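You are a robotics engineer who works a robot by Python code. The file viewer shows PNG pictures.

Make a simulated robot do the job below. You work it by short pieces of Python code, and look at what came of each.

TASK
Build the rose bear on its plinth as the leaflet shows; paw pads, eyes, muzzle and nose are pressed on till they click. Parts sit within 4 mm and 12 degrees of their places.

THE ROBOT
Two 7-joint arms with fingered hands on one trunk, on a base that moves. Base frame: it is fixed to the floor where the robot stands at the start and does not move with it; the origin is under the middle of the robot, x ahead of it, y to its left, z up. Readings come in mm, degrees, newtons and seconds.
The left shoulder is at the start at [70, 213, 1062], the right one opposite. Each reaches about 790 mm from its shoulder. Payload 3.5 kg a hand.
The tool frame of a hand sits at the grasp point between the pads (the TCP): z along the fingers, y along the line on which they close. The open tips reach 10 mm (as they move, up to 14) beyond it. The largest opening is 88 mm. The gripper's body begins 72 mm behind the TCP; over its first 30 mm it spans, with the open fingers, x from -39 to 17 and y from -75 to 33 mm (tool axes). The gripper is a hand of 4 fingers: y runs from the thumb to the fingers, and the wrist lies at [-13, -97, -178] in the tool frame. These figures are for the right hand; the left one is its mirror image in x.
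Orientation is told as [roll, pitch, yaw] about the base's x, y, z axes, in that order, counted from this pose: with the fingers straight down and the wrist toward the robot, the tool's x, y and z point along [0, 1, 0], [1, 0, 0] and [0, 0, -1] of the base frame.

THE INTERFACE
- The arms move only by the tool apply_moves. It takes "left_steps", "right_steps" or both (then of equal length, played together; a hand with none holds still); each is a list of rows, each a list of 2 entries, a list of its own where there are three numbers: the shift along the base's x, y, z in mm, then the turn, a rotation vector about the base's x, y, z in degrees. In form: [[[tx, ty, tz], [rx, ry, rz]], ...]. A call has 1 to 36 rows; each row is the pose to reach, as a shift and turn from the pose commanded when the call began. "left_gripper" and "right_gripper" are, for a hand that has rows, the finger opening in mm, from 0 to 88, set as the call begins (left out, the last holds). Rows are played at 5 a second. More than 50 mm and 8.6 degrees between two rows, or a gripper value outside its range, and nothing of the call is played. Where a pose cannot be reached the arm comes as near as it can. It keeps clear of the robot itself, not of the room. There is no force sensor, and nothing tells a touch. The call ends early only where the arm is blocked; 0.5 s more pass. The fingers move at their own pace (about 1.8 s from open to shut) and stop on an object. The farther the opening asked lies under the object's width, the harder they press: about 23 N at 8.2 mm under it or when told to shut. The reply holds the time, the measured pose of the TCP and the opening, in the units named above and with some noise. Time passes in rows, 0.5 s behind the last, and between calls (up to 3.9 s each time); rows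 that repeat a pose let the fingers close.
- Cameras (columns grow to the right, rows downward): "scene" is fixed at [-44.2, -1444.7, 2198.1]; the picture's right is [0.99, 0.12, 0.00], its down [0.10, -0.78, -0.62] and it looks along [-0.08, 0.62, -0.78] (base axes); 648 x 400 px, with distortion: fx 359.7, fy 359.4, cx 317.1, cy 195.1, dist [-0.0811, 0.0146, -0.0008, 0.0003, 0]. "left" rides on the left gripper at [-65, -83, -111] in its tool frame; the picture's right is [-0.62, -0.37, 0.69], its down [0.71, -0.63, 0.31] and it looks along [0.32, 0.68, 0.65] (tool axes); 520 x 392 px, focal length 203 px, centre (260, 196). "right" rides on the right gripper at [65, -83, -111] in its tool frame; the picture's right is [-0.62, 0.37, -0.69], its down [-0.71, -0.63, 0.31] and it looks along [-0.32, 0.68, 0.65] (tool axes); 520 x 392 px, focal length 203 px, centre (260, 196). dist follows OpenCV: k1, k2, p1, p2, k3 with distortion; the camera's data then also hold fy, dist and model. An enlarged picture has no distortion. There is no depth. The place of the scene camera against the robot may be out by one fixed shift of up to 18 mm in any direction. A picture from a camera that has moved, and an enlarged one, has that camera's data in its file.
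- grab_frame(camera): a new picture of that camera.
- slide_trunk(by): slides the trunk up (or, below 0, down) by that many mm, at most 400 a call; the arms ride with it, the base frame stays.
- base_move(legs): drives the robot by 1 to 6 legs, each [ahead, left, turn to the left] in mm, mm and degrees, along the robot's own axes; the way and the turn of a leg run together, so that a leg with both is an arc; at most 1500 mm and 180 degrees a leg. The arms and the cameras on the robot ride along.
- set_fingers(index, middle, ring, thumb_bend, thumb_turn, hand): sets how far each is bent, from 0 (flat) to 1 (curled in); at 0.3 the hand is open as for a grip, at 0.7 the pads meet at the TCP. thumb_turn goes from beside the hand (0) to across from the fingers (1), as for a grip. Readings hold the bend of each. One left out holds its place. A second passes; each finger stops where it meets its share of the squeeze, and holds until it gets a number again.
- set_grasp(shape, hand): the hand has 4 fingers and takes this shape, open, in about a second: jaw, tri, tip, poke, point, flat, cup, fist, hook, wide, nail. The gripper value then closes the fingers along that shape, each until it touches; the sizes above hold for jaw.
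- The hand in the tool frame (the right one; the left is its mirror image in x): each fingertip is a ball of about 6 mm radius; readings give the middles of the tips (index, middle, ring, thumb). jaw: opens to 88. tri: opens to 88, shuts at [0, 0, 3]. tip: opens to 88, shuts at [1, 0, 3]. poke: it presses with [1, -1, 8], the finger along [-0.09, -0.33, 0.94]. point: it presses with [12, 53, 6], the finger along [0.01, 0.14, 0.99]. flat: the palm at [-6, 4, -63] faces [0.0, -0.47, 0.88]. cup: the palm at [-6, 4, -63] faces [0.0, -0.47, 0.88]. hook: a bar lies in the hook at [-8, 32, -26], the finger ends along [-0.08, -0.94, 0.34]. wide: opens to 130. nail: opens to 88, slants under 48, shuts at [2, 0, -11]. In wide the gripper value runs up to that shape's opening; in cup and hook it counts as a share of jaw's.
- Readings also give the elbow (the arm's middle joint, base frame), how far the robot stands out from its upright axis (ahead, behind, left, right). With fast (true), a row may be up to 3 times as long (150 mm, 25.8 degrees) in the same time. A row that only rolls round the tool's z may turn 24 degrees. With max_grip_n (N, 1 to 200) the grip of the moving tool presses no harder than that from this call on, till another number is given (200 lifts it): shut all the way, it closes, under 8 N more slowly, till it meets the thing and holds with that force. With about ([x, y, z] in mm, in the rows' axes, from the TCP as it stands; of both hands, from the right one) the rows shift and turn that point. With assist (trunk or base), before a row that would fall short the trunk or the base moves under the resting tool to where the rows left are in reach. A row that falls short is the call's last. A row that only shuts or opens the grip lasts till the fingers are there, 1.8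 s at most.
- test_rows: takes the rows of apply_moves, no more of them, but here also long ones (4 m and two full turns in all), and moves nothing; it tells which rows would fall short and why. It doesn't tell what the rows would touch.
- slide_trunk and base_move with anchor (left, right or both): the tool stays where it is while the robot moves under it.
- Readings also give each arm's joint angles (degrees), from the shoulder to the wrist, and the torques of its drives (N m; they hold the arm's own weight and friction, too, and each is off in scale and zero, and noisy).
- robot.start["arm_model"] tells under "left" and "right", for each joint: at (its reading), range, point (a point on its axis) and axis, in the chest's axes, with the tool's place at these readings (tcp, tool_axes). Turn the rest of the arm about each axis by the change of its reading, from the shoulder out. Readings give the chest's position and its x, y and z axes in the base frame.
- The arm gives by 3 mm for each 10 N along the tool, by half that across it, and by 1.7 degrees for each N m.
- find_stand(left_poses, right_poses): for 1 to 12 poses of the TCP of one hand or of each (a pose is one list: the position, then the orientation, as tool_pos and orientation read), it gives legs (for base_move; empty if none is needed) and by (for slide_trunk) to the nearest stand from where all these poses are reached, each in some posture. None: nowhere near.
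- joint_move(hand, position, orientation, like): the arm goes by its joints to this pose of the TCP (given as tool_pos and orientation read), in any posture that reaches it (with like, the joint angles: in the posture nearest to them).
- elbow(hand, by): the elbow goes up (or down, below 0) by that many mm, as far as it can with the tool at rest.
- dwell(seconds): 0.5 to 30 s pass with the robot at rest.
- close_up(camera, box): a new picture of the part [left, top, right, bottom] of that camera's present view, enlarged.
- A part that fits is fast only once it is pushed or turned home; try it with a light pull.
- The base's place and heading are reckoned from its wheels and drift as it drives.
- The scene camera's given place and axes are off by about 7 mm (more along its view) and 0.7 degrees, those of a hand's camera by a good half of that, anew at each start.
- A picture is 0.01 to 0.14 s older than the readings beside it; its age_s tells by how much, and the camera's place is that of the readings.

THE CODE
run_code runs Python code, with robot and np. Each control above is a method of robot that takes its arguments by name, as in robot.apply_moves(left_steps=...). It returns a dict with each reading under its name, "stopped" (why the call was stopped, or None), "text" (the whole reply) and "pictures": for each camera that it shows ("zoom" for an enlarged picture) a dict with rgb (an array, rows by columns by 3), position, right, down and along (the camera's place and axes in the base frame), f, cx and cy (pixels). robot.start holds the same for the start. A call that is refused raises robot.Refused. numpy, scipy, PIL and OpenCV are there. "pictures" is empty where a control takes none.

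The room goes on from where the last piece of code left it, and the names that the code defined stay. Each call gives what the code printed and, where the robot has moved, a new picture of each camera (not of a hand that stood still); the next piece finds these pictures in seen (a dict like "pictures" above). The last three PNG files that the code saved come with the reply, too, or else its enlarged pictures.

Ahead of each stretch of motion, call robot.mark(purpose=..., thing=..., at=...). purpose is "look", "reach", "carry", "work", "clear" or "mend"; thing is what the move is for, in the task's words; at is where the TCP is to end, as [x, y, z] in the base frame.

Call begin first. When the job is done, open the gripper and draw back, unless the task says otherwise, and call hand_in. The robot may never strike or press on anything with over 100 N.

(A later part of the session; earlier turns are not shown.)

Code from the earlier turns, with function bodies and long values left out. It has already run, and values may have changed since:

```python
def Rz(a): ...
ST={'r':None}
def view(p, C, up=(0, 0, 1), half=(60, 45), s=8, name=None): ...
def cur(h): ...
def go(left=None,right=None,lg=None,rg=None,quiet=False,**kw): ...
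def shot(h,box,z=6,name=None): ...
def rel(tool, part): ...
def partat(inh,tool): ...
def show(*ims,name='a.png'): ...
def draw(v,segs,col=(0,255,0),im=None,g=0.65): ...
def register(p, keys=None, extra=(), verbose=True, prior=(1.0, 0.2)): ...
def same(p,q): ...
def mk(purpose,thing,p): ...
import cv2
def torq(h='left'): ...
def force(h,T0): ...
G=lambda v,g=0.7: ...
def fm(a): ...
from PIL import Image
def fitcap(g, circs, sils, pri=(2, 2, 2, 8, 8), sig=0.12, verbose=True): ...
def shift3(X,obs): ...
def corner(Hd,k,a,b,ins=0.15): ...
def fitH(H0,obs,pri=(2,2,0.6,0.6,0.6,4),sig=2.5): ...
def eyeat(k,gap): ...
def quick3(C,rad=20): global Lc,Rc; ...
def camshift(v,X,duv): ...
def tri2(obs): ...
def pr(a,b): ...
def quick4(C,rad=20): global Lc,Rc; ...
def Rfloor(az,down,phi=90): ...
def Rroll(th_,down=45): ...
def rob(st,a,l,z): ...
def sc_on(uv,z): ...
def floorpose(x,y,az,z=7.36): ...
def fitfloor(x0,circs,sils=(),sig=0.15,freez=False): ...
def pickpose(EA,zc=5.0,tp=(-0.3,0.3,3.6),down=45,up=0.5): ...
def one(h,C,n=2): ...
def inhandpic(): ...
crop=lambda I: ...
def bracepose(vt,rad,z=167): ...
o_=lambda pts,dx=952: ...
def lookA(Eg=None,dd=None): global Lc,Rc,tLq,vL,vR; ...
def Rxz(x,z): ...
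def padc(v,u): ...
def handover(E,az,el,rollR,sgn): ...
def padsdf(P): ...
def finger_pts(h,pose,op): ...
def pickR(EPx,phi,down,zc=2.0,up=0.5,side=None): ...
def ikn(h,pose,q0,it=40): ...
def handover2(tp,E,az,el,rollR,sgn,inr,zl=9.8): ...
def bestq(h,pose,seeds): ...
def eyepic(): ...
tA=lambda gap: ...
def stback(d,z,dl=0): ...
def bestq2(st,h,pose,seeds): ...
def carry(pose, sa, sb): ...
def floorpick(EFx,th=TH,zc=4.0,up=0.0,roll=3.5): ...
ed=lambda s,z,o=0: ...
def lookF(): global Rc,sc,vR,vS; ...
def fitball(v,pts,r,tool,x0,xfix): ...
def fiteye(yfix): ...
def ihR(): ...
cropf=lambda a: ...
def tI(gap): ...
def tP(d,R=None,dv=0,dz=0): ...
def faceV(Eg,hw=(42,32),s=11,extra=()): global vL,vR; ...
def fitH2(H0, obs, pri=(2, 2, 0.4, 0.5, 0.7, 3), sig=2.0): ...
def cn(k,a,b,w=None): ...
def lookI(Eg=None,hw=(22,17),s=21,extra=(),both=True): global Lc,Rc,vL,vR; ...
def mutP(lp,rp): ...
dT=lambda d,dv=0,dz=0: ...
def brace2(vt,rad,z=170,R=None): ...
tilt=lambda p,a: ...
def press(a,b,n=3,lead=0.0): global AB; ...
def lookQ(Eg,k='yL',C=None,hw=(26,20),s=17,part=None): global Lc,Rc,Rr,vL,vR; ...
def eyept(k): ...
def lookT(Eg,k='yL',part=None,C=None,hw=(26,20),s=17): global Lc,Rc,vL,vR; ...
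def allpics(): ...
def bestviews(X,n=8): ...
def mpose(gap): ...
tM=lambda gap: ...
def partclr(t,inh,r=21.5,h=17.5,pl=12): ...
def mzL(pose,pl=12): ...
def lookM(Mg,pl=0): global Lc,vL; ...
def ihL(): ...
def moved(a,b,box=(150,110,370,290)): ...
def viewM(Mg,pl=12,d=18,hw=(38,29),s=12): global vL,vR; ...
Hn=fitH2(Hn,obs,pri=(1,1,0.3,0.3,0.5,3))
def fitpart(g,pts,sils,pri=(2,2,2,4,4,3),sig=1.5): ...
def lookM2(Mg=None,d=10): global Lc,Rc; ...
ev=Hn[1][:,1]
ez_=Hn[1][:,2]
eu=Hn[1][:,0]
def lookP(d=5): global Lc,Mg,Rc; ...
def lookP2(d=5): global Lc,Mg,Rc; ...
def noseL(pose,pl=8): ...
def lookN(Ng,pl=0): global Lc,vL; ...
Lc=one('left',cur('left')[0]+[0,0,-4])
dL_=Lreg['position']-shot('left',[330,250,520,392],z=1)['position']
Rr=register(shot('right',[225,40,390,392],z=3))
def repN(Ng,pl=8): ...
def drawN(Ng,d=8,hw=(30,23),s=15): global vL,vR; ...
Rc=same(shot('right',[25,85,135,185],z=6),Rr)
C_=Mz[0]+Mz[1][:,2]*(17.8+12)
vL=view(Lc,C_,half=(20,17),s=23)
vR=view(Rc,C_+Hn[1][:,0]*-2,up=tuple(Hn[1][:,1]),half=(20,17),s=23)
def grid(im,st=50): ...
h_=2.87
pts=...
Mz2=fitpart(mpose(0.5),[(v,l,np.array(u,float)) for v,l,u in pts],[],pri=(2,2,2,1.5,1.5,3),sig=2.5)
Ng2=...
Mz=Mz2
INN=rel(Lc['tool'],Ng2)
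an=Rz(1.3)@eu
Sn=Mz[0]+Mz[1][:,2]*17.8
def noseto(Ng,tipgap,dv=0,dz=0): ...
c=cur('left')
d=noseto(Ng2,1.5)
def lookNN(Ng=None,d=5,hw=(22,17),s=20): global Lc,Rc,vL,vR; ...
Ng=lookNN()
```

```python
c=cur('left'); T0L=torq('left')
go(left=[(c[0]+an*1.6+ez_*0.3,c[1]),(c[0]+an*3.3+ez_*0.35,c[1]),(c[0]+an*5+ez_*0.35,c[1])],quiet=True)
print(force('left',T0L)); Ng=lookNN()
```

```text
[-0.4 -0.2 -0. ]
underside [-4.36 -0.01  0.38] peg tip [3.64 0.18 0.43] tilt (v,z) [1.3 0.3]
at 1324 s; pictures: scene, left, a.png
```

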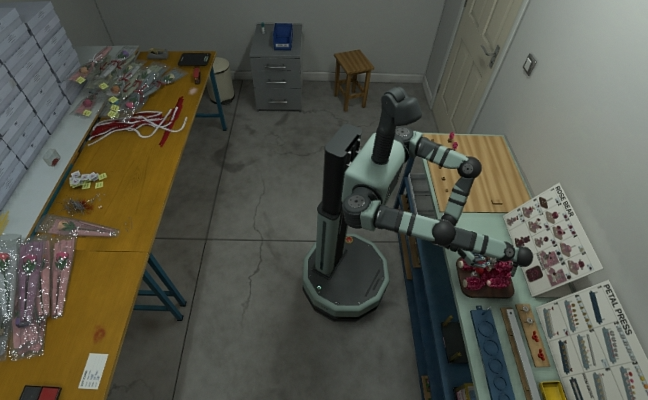

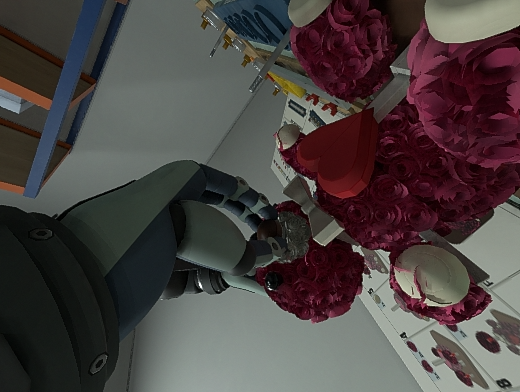

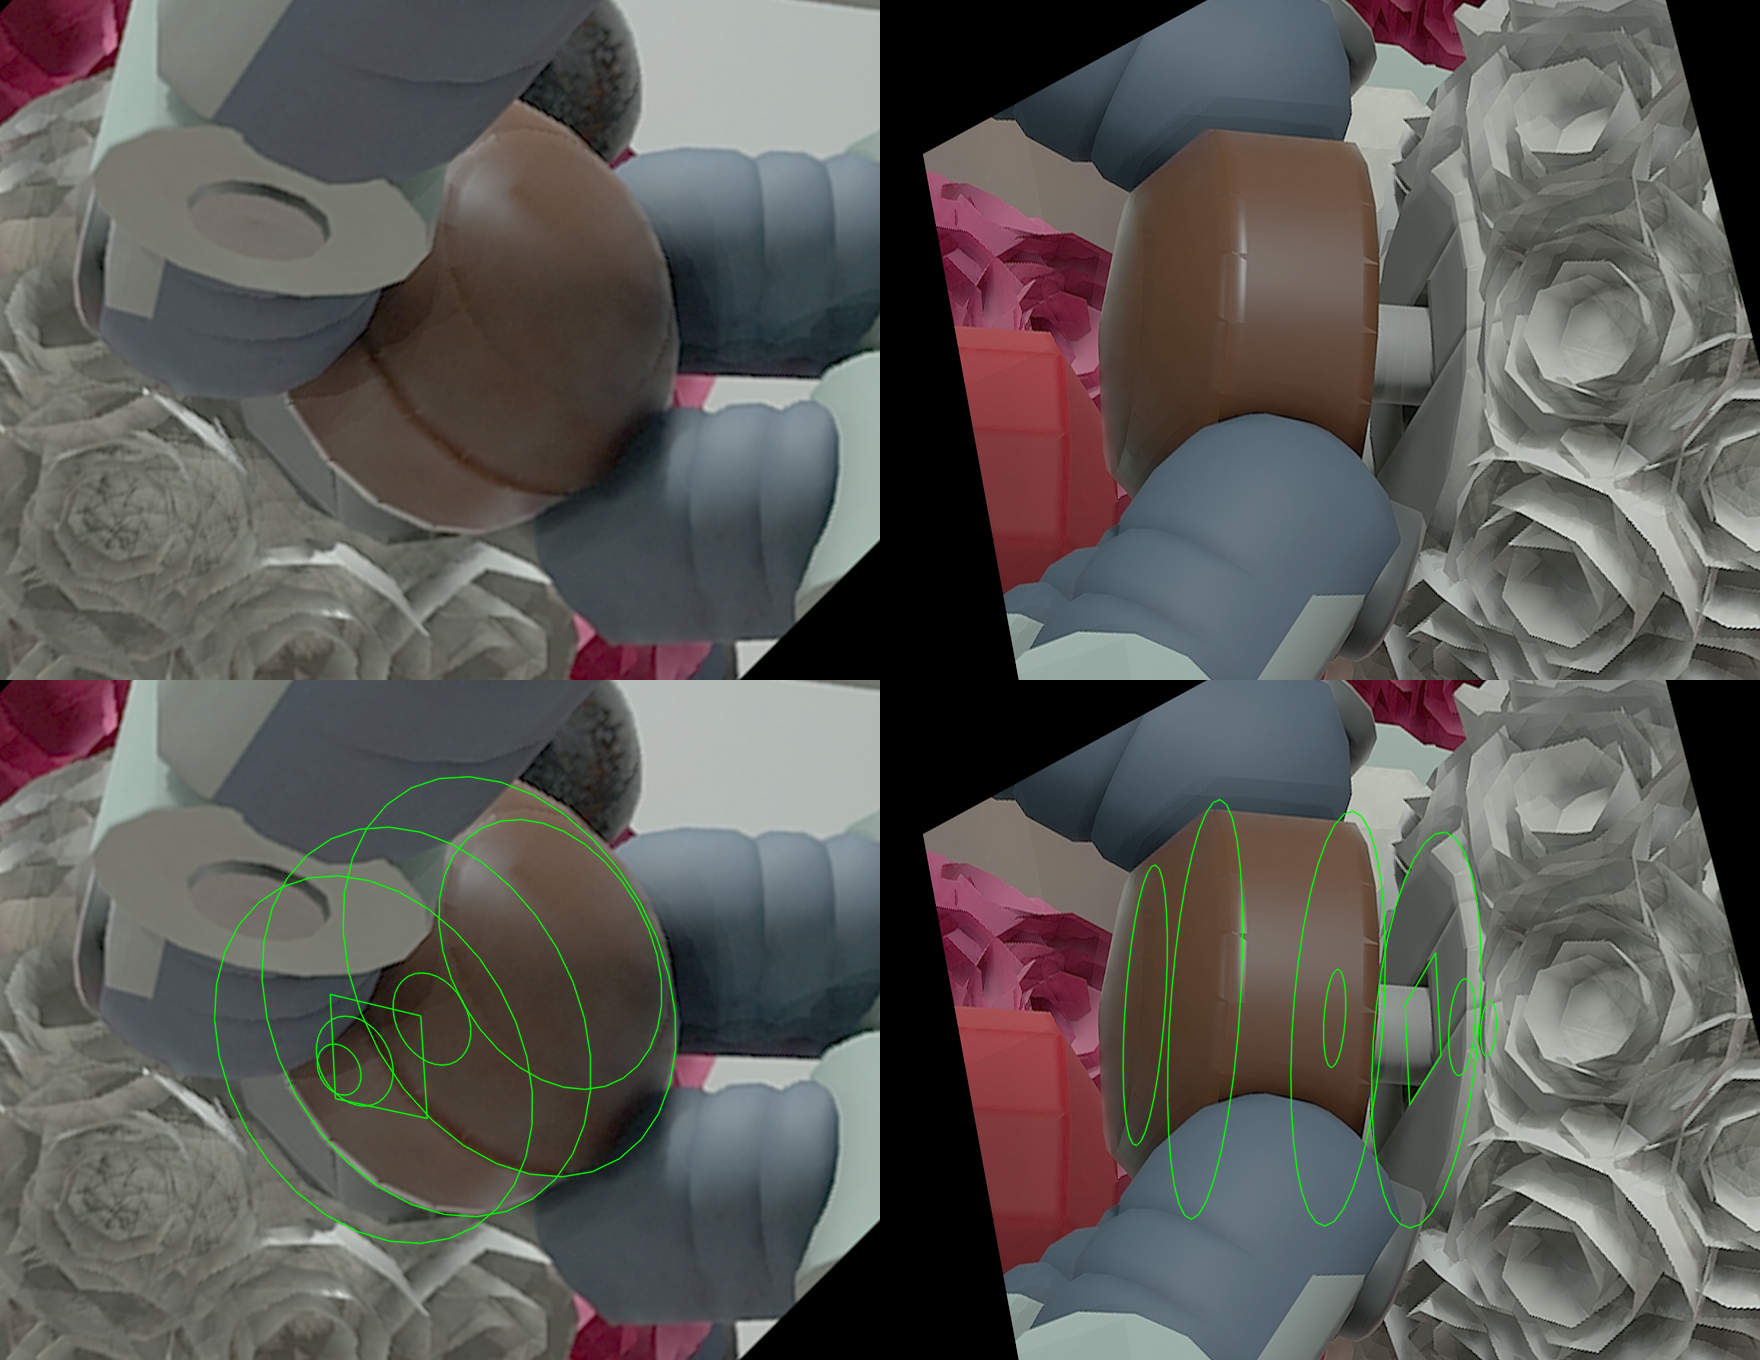

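```python
c=cur('left')
go(left=[(c[0]+an*1.4,c[1]),(c[0]+an*2.8,c[1]),(c[0]+an*4.0,c[1])],lg=0,max_grip_n=16,quiet=True)
print(force('left',T0L),ST['r']['left_opening']); Ng=lookNN()
```

```text
[0.2 1.8 1.6] 14.9
underside [-1.11 -0.91 -0.01] peg tip [ 6.88 -0.72  0.03] tilt (v,z) [1.3 0.2]
at 1325 s; pictures: scene, a.png
```

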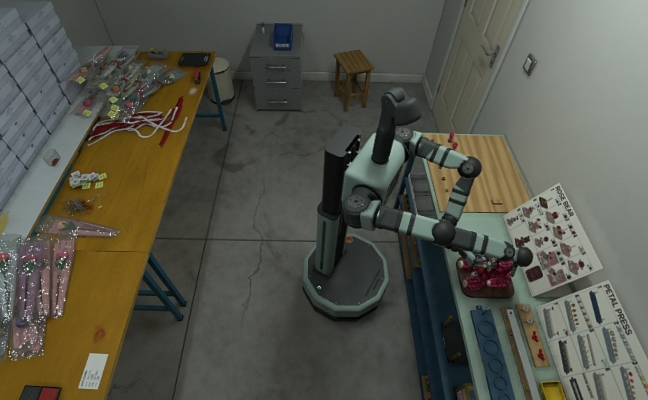

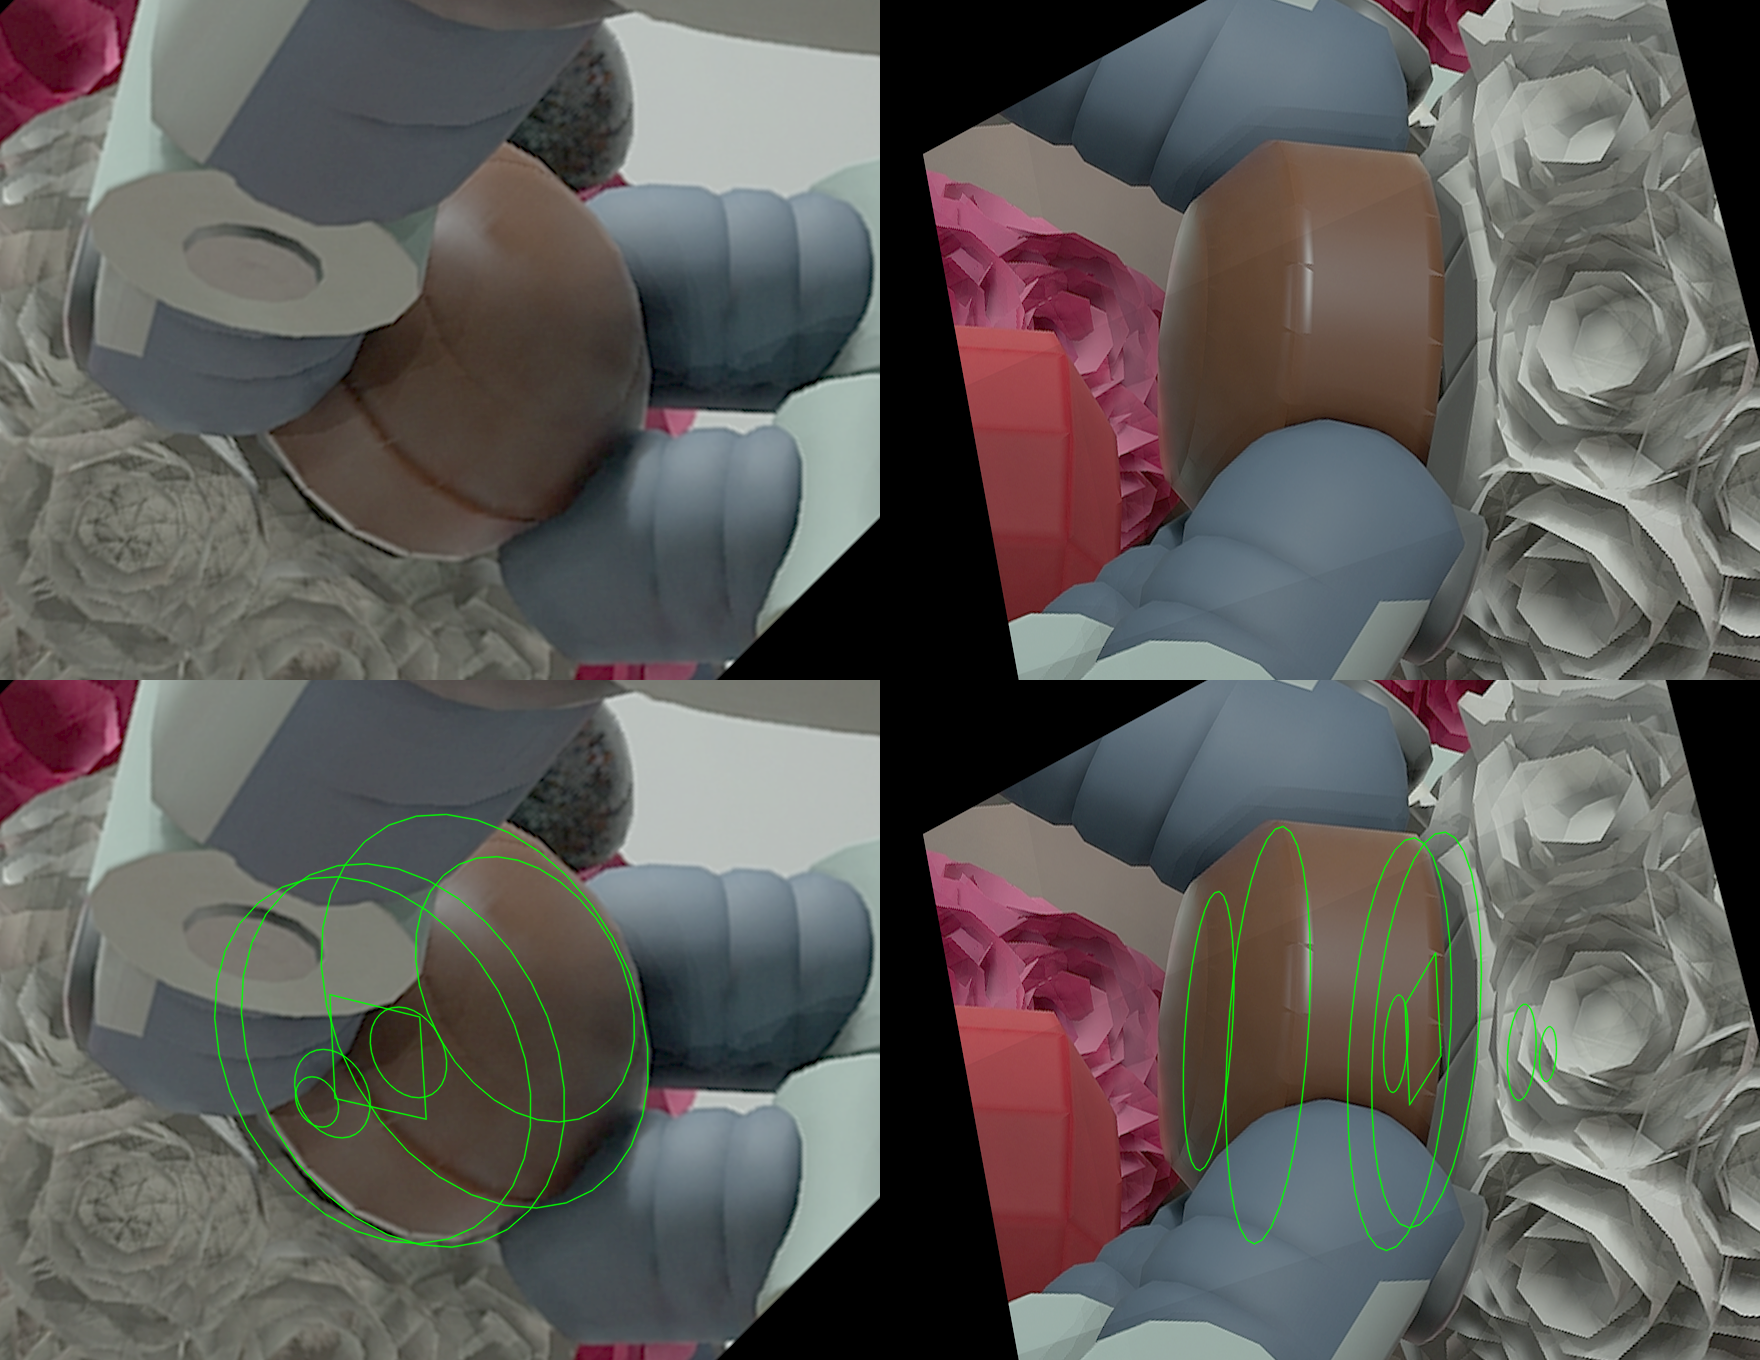

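```python
cL=cur('left'); cR=cur('right'); n_=-an; T0R=torq('right'); mk('work','nose',cL[0]+an*12)
vR0=vR
ps=[pr(*x) for x in [(0,3.5),(0.3,7),(1.2,9.5),(2.6,11.8),(4.7,14.6),(7,17.5)]]
go(left=[p[0] for p in ps],right=[p[1] for p in ps],quiet=True); AB=[7,17.5]
print(ST['r']['stopped'],'FL',force('left',T0L),ST['r']['left_opening'],ST['r']['left_fingertips'])
def lookN2(d=5,hw=(22,17),s=20):
    global Lc,Rc,Ng
    Lc=one('left',Sn-an*d,n=2); Lc['position']=Lc['position']+dL_; Lc['tool']=(Lc['tool'][0]+dL_,Lc['tool'][1])
    Rc=shot('right',[65,105,170,205],z=6); Ng=partat(INN,Lc['tool']); repN(Ng); drawN(Ng,d,hw,s)
lookN2()
```

```text
None FL [12.6 -1.   1.3] 14.9 [[-6.8, 9.3, 2.3], [7.7, 12.2, 0.8], [21.2, -4.0, -55.0], [-0.3, -14.3, 2.2]]
underside [ 0.72 -0.97 -0.07] peg tip [ 8.72 -0.84 -0.07] tilt (v,z) [0.9 0. ]
at 1327 s; pictures: scene, right, a.png
```

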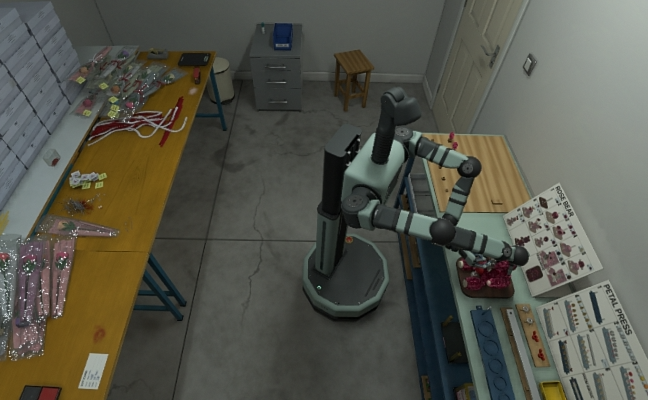

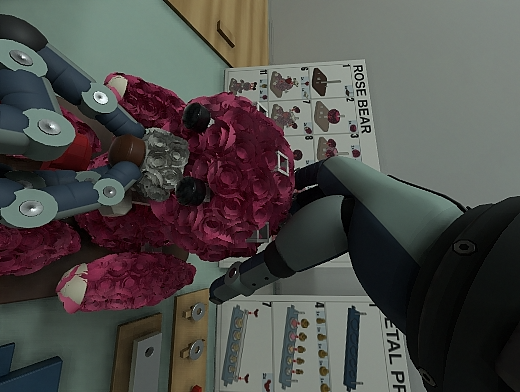

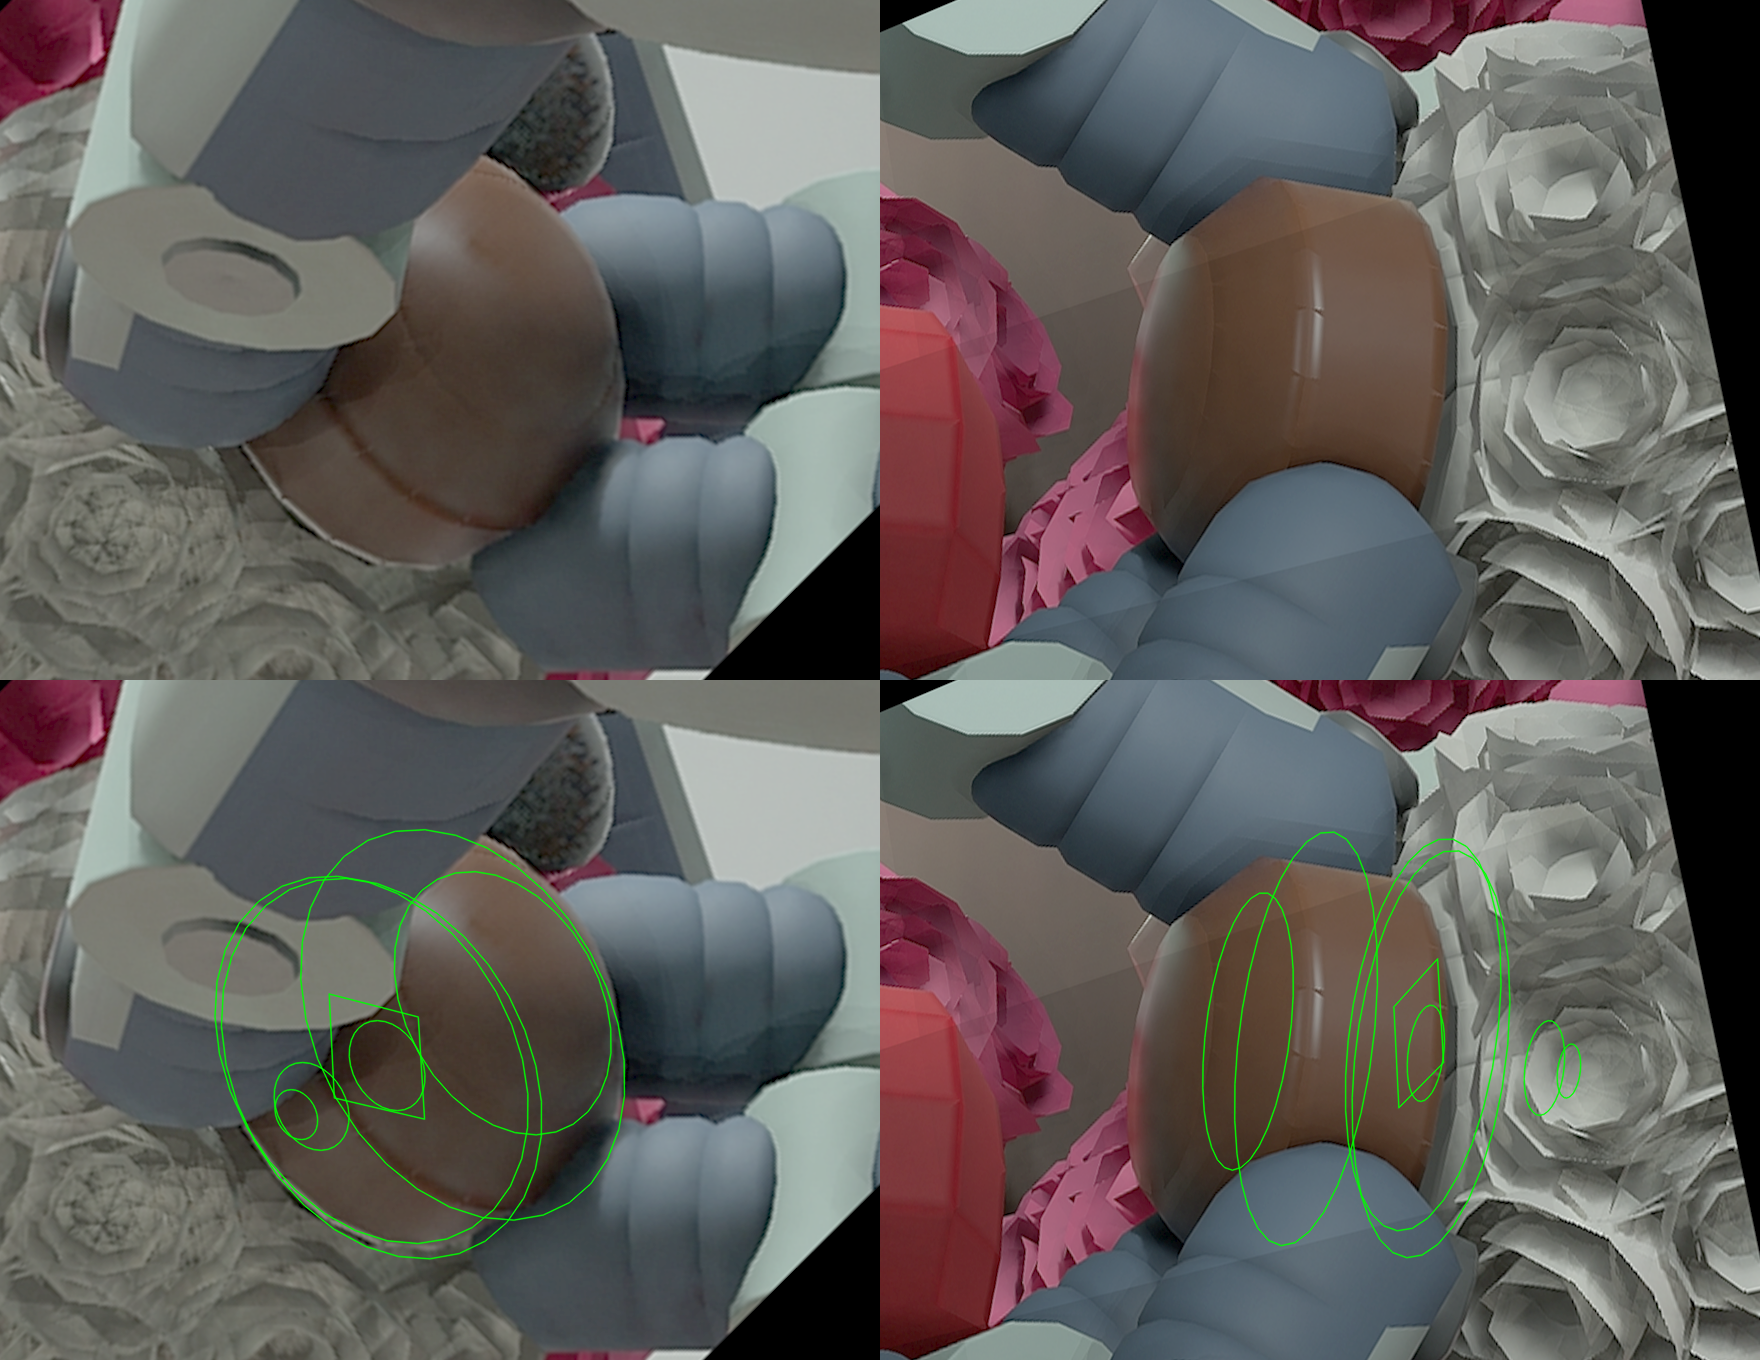

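```python
press(13,24.5,n=4); lookN2(); print(ST['r']['left_opening'],ST['r']['left_fingertips'])
```

```text
None FL [22.2 -0.5  0.4] FR [-11.2   1.8 -10.4] [-6.8, 9.3, 2.3] [-1.1, 50.2, 0.9]
underside [ 2.6  -1.46  0.06] peg tip [10.6  -1.38  0.05] tilt (v,z) [ 0.6 -0.1]
15.9 [[-6.8, 9.3, 2.3], [7.6, 12.3, 2.6], [21.2, -4.0, -55.0], [-0.3, -14.3, 2.2]]
at 1329 s; pictures: scene, right, a.png
```

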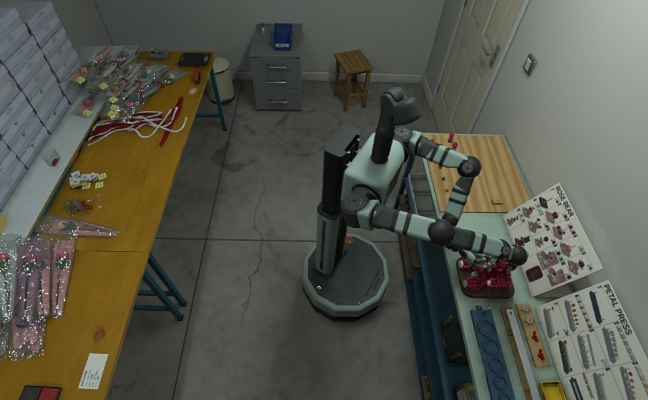

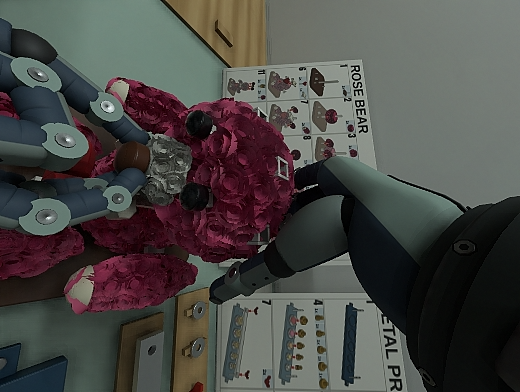

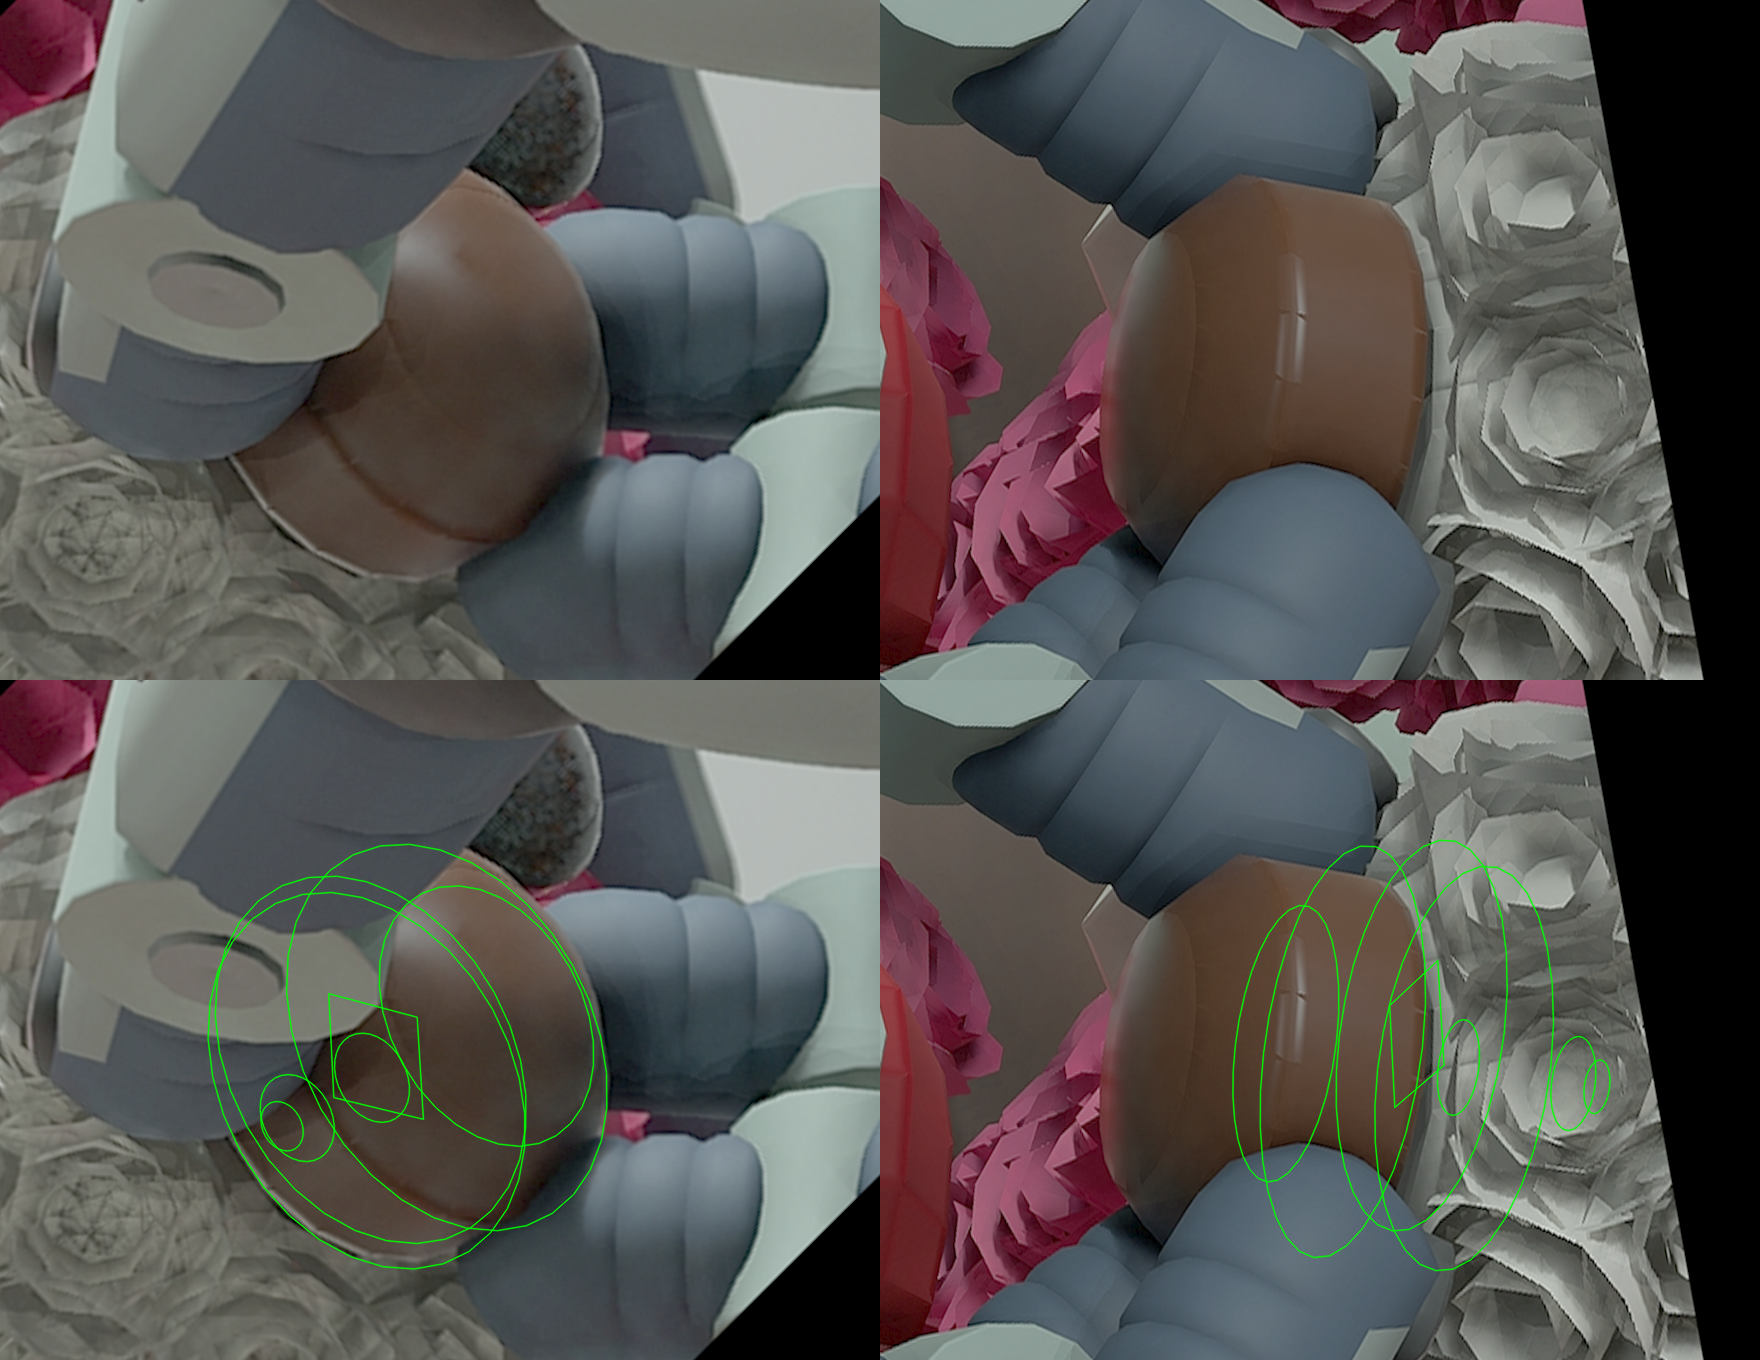

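```python
ps=[pr(*x) for x in [(9.7,20.3),(6.3,15.5),(3.4,11),(2.1,7),(1.6,3),(1.6,0)]]
go(left=[p[0] for p in ps],right=[p[1] for p in ps],quiet=True); AB=[1.6,0]
print(ST['r']['stopped'],'FL',force('left',T0L))
Rr=register(shot('right',[225,40,390,392],z=3)); Ng=lookNN(); vRA=vR
```

```text
None FL [ 2.7  0.  -0.3]
reg right 275 d [-1.15 -0.23  0.37  0.    0.1   0.13] rms 0.09 true-cmd [-2.17  1.15  0.19] [0.01 0.15 0.14]
underside [-0.37 -0.22  0.66] peg tip [ 7.63 -0.04  0.72] tilt (v,z) [1.2 0.4]
at 1332 s; pictures: scene, right, a.png
```

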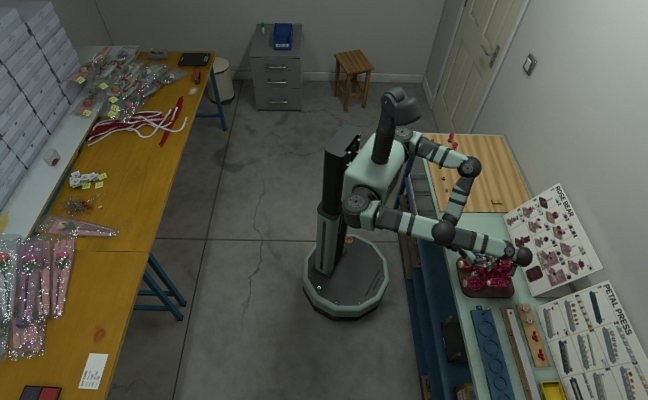

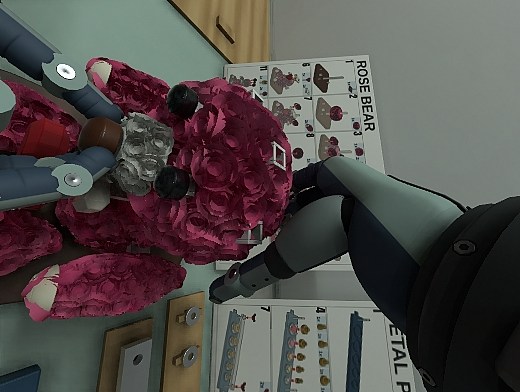

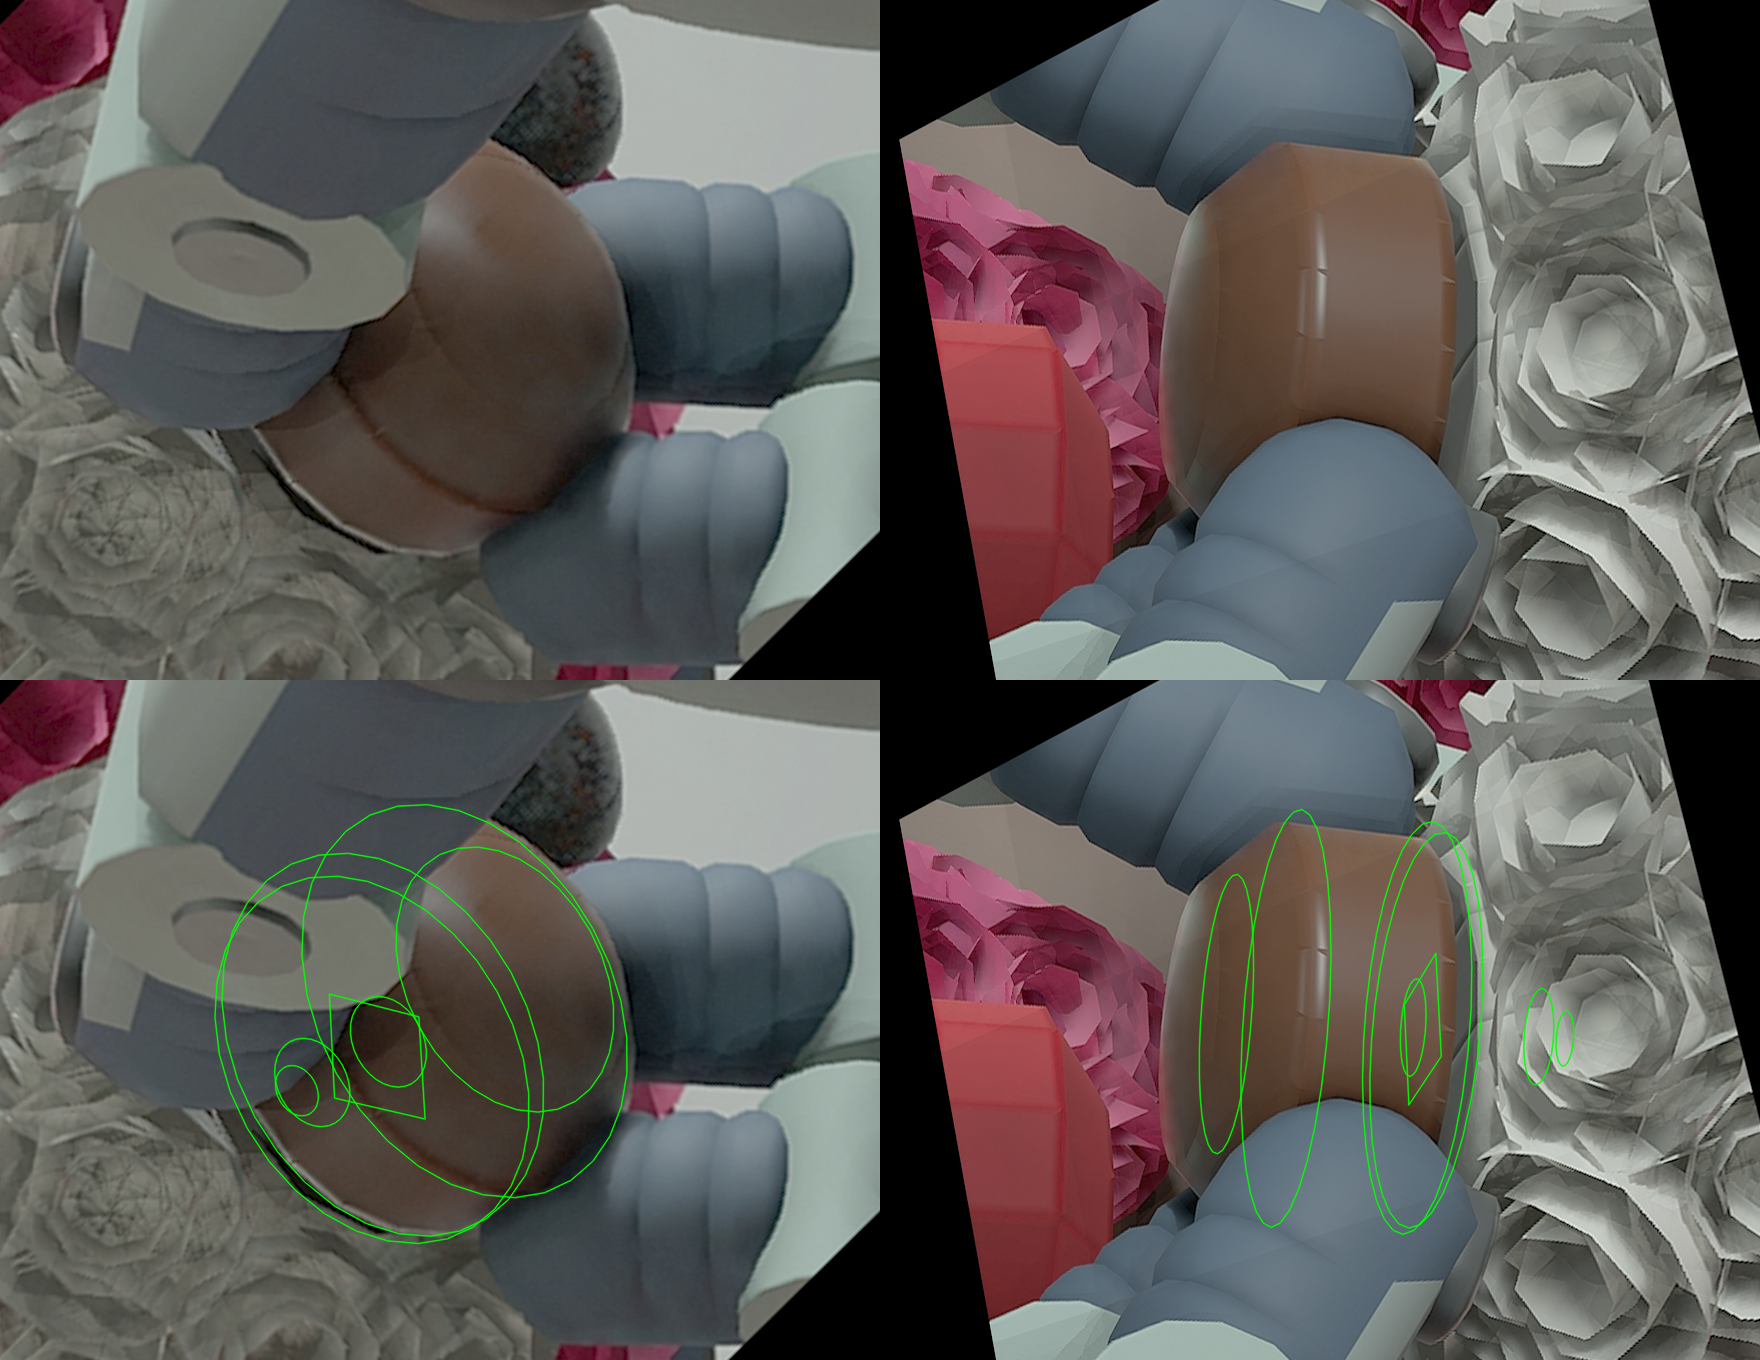

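```python
c=cur('left'); mk('work','nose',c[0]-an*4.5)
go(left=[(c[0]-an*0.5,c[1]),(c[0]-an*1.0,c[1]),(c[0]-an*2.8-ev*0.3,c[1]),(c[0]-an*4.8-ev*0.6,c[1])],lg=0,max_grip_n=3,quiet=True)
print(ST['r']['stopped'],'FL',force('left',T0L),ST['r']['left_opening']); Ng=lookNN()
show(G(vRA,0.6),G(vR,0.6))
```

```text
None FL [-2.1  0.   0.8] 16.7
underside [-3.47 -0.52  1.15] peg tip [ 4.53 -0.33  1.2 ] tilt (v,z) [1.4 0.4]
at 1333 s; pictures: scene, a.png
```

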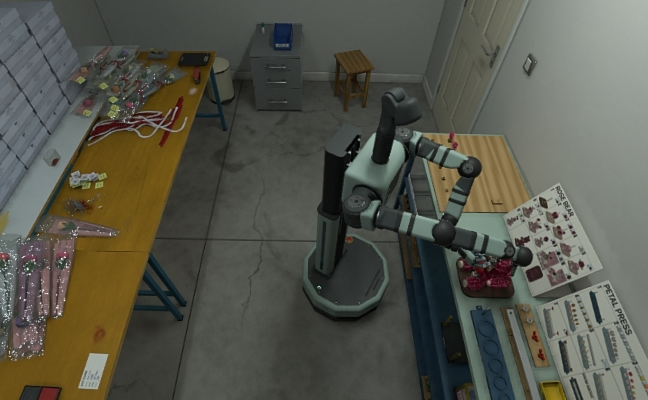

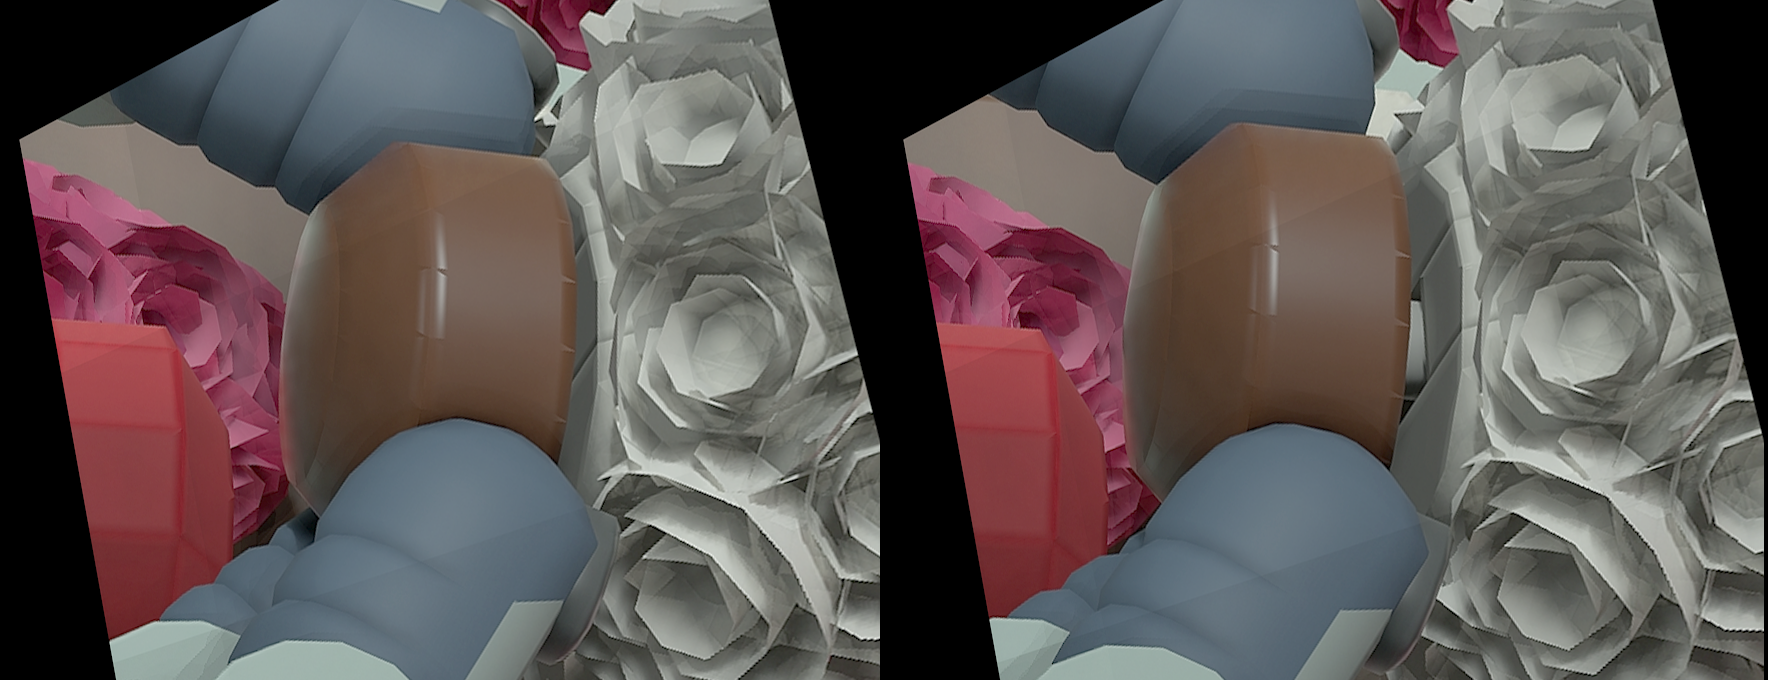

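```python
c=cur('left'); mk('mend','nose',c[0]+an*5)
go(left=[(c[0]+an*1.7,c[1]),(c[0]+an*3.5+ev*0.2,c[1]),(c[0]+an*5.2+ev*0.4-ez_*0.3,c[1])],lg=0,max_grip_n=8,quiet=True)
print(ST['r']['stopped'],'FL',force('left',T0L),ST['r']['left_opening']); Ng=lookNN()
show(G(vRA,0.6),G(vR,0.6))
```

```text
None FL [ 4.3 -0.7 -1.2] 15.9
underside [-0.21 -0.69  0.09] peg tip [ 7.79 -0.52  0.14] tilt (v,z) [1.2 0.3]
at 1334 s; pictures: scene, a.png
```

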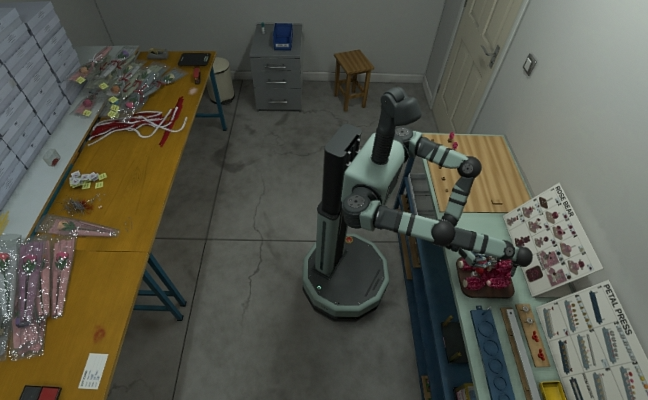

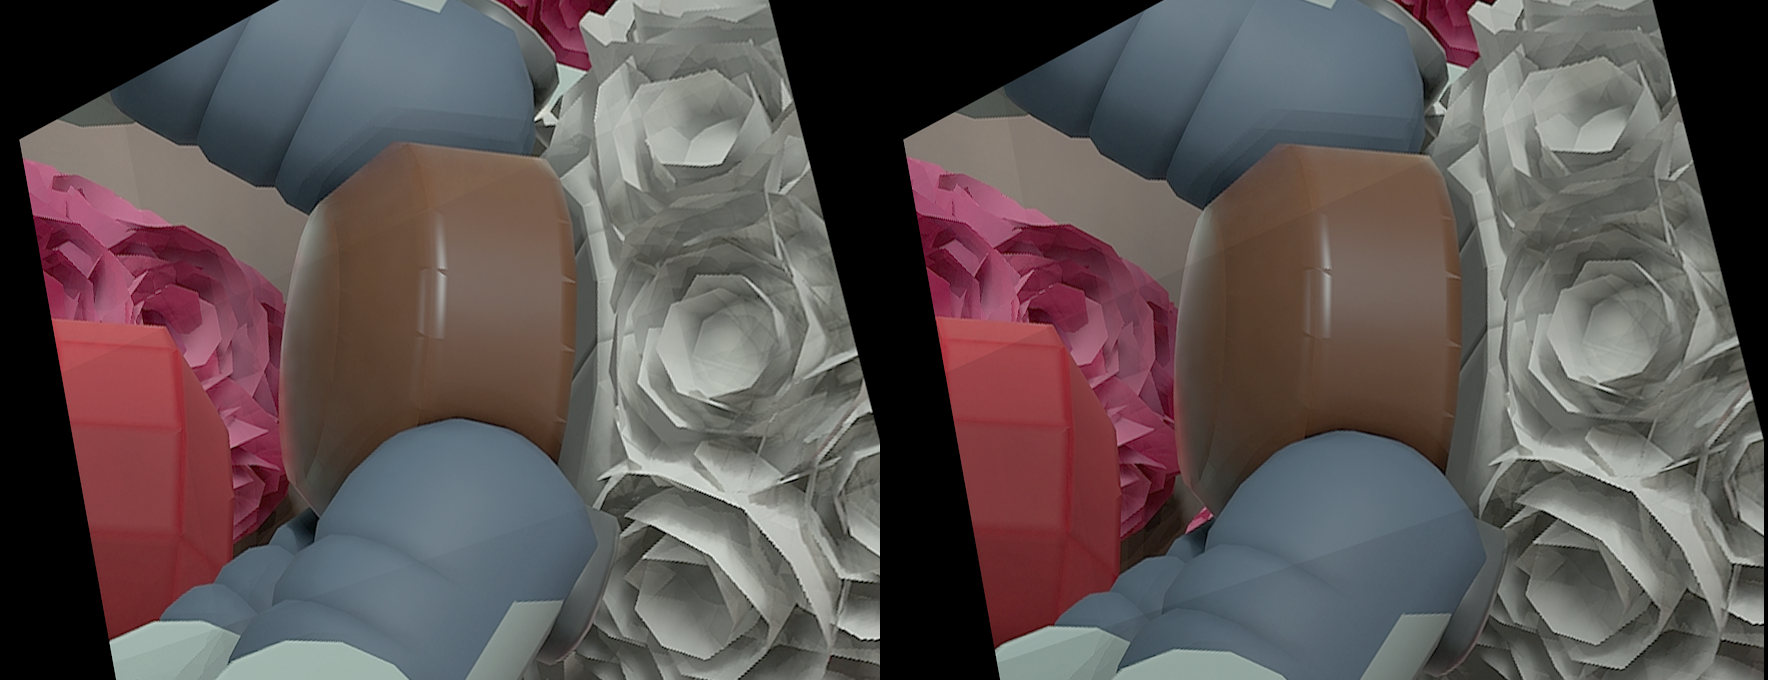

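```python
c=cur('left'); mk('mend','nose',c[0]-an*5)
go(left=[(c[0]-an*0.8,c[1]),(c[0]-an*2.8+ez_*0.4,c[1]),(c[0]-an*5.0+ez_*0.7,c[1])],lg=25,max_grip_n=16,quiet=True)
print(ST['r']['left_opening'],ST['r']['left_fingertips']); Ng=lookNN()
```

```text
24.8 [[-7.8, 16.8, 2.9], [7.9, 18.7, 3.3], [21.2, -3.9, -51.3], [0.4, -19.4, 1.8]]
underside [-4.41  0.88  0.99] peg tip [3.59 1.07 1.04] tilt (v,z) [1.4 0.4]
at 1336 s; pictures: scene, left, a.png
```

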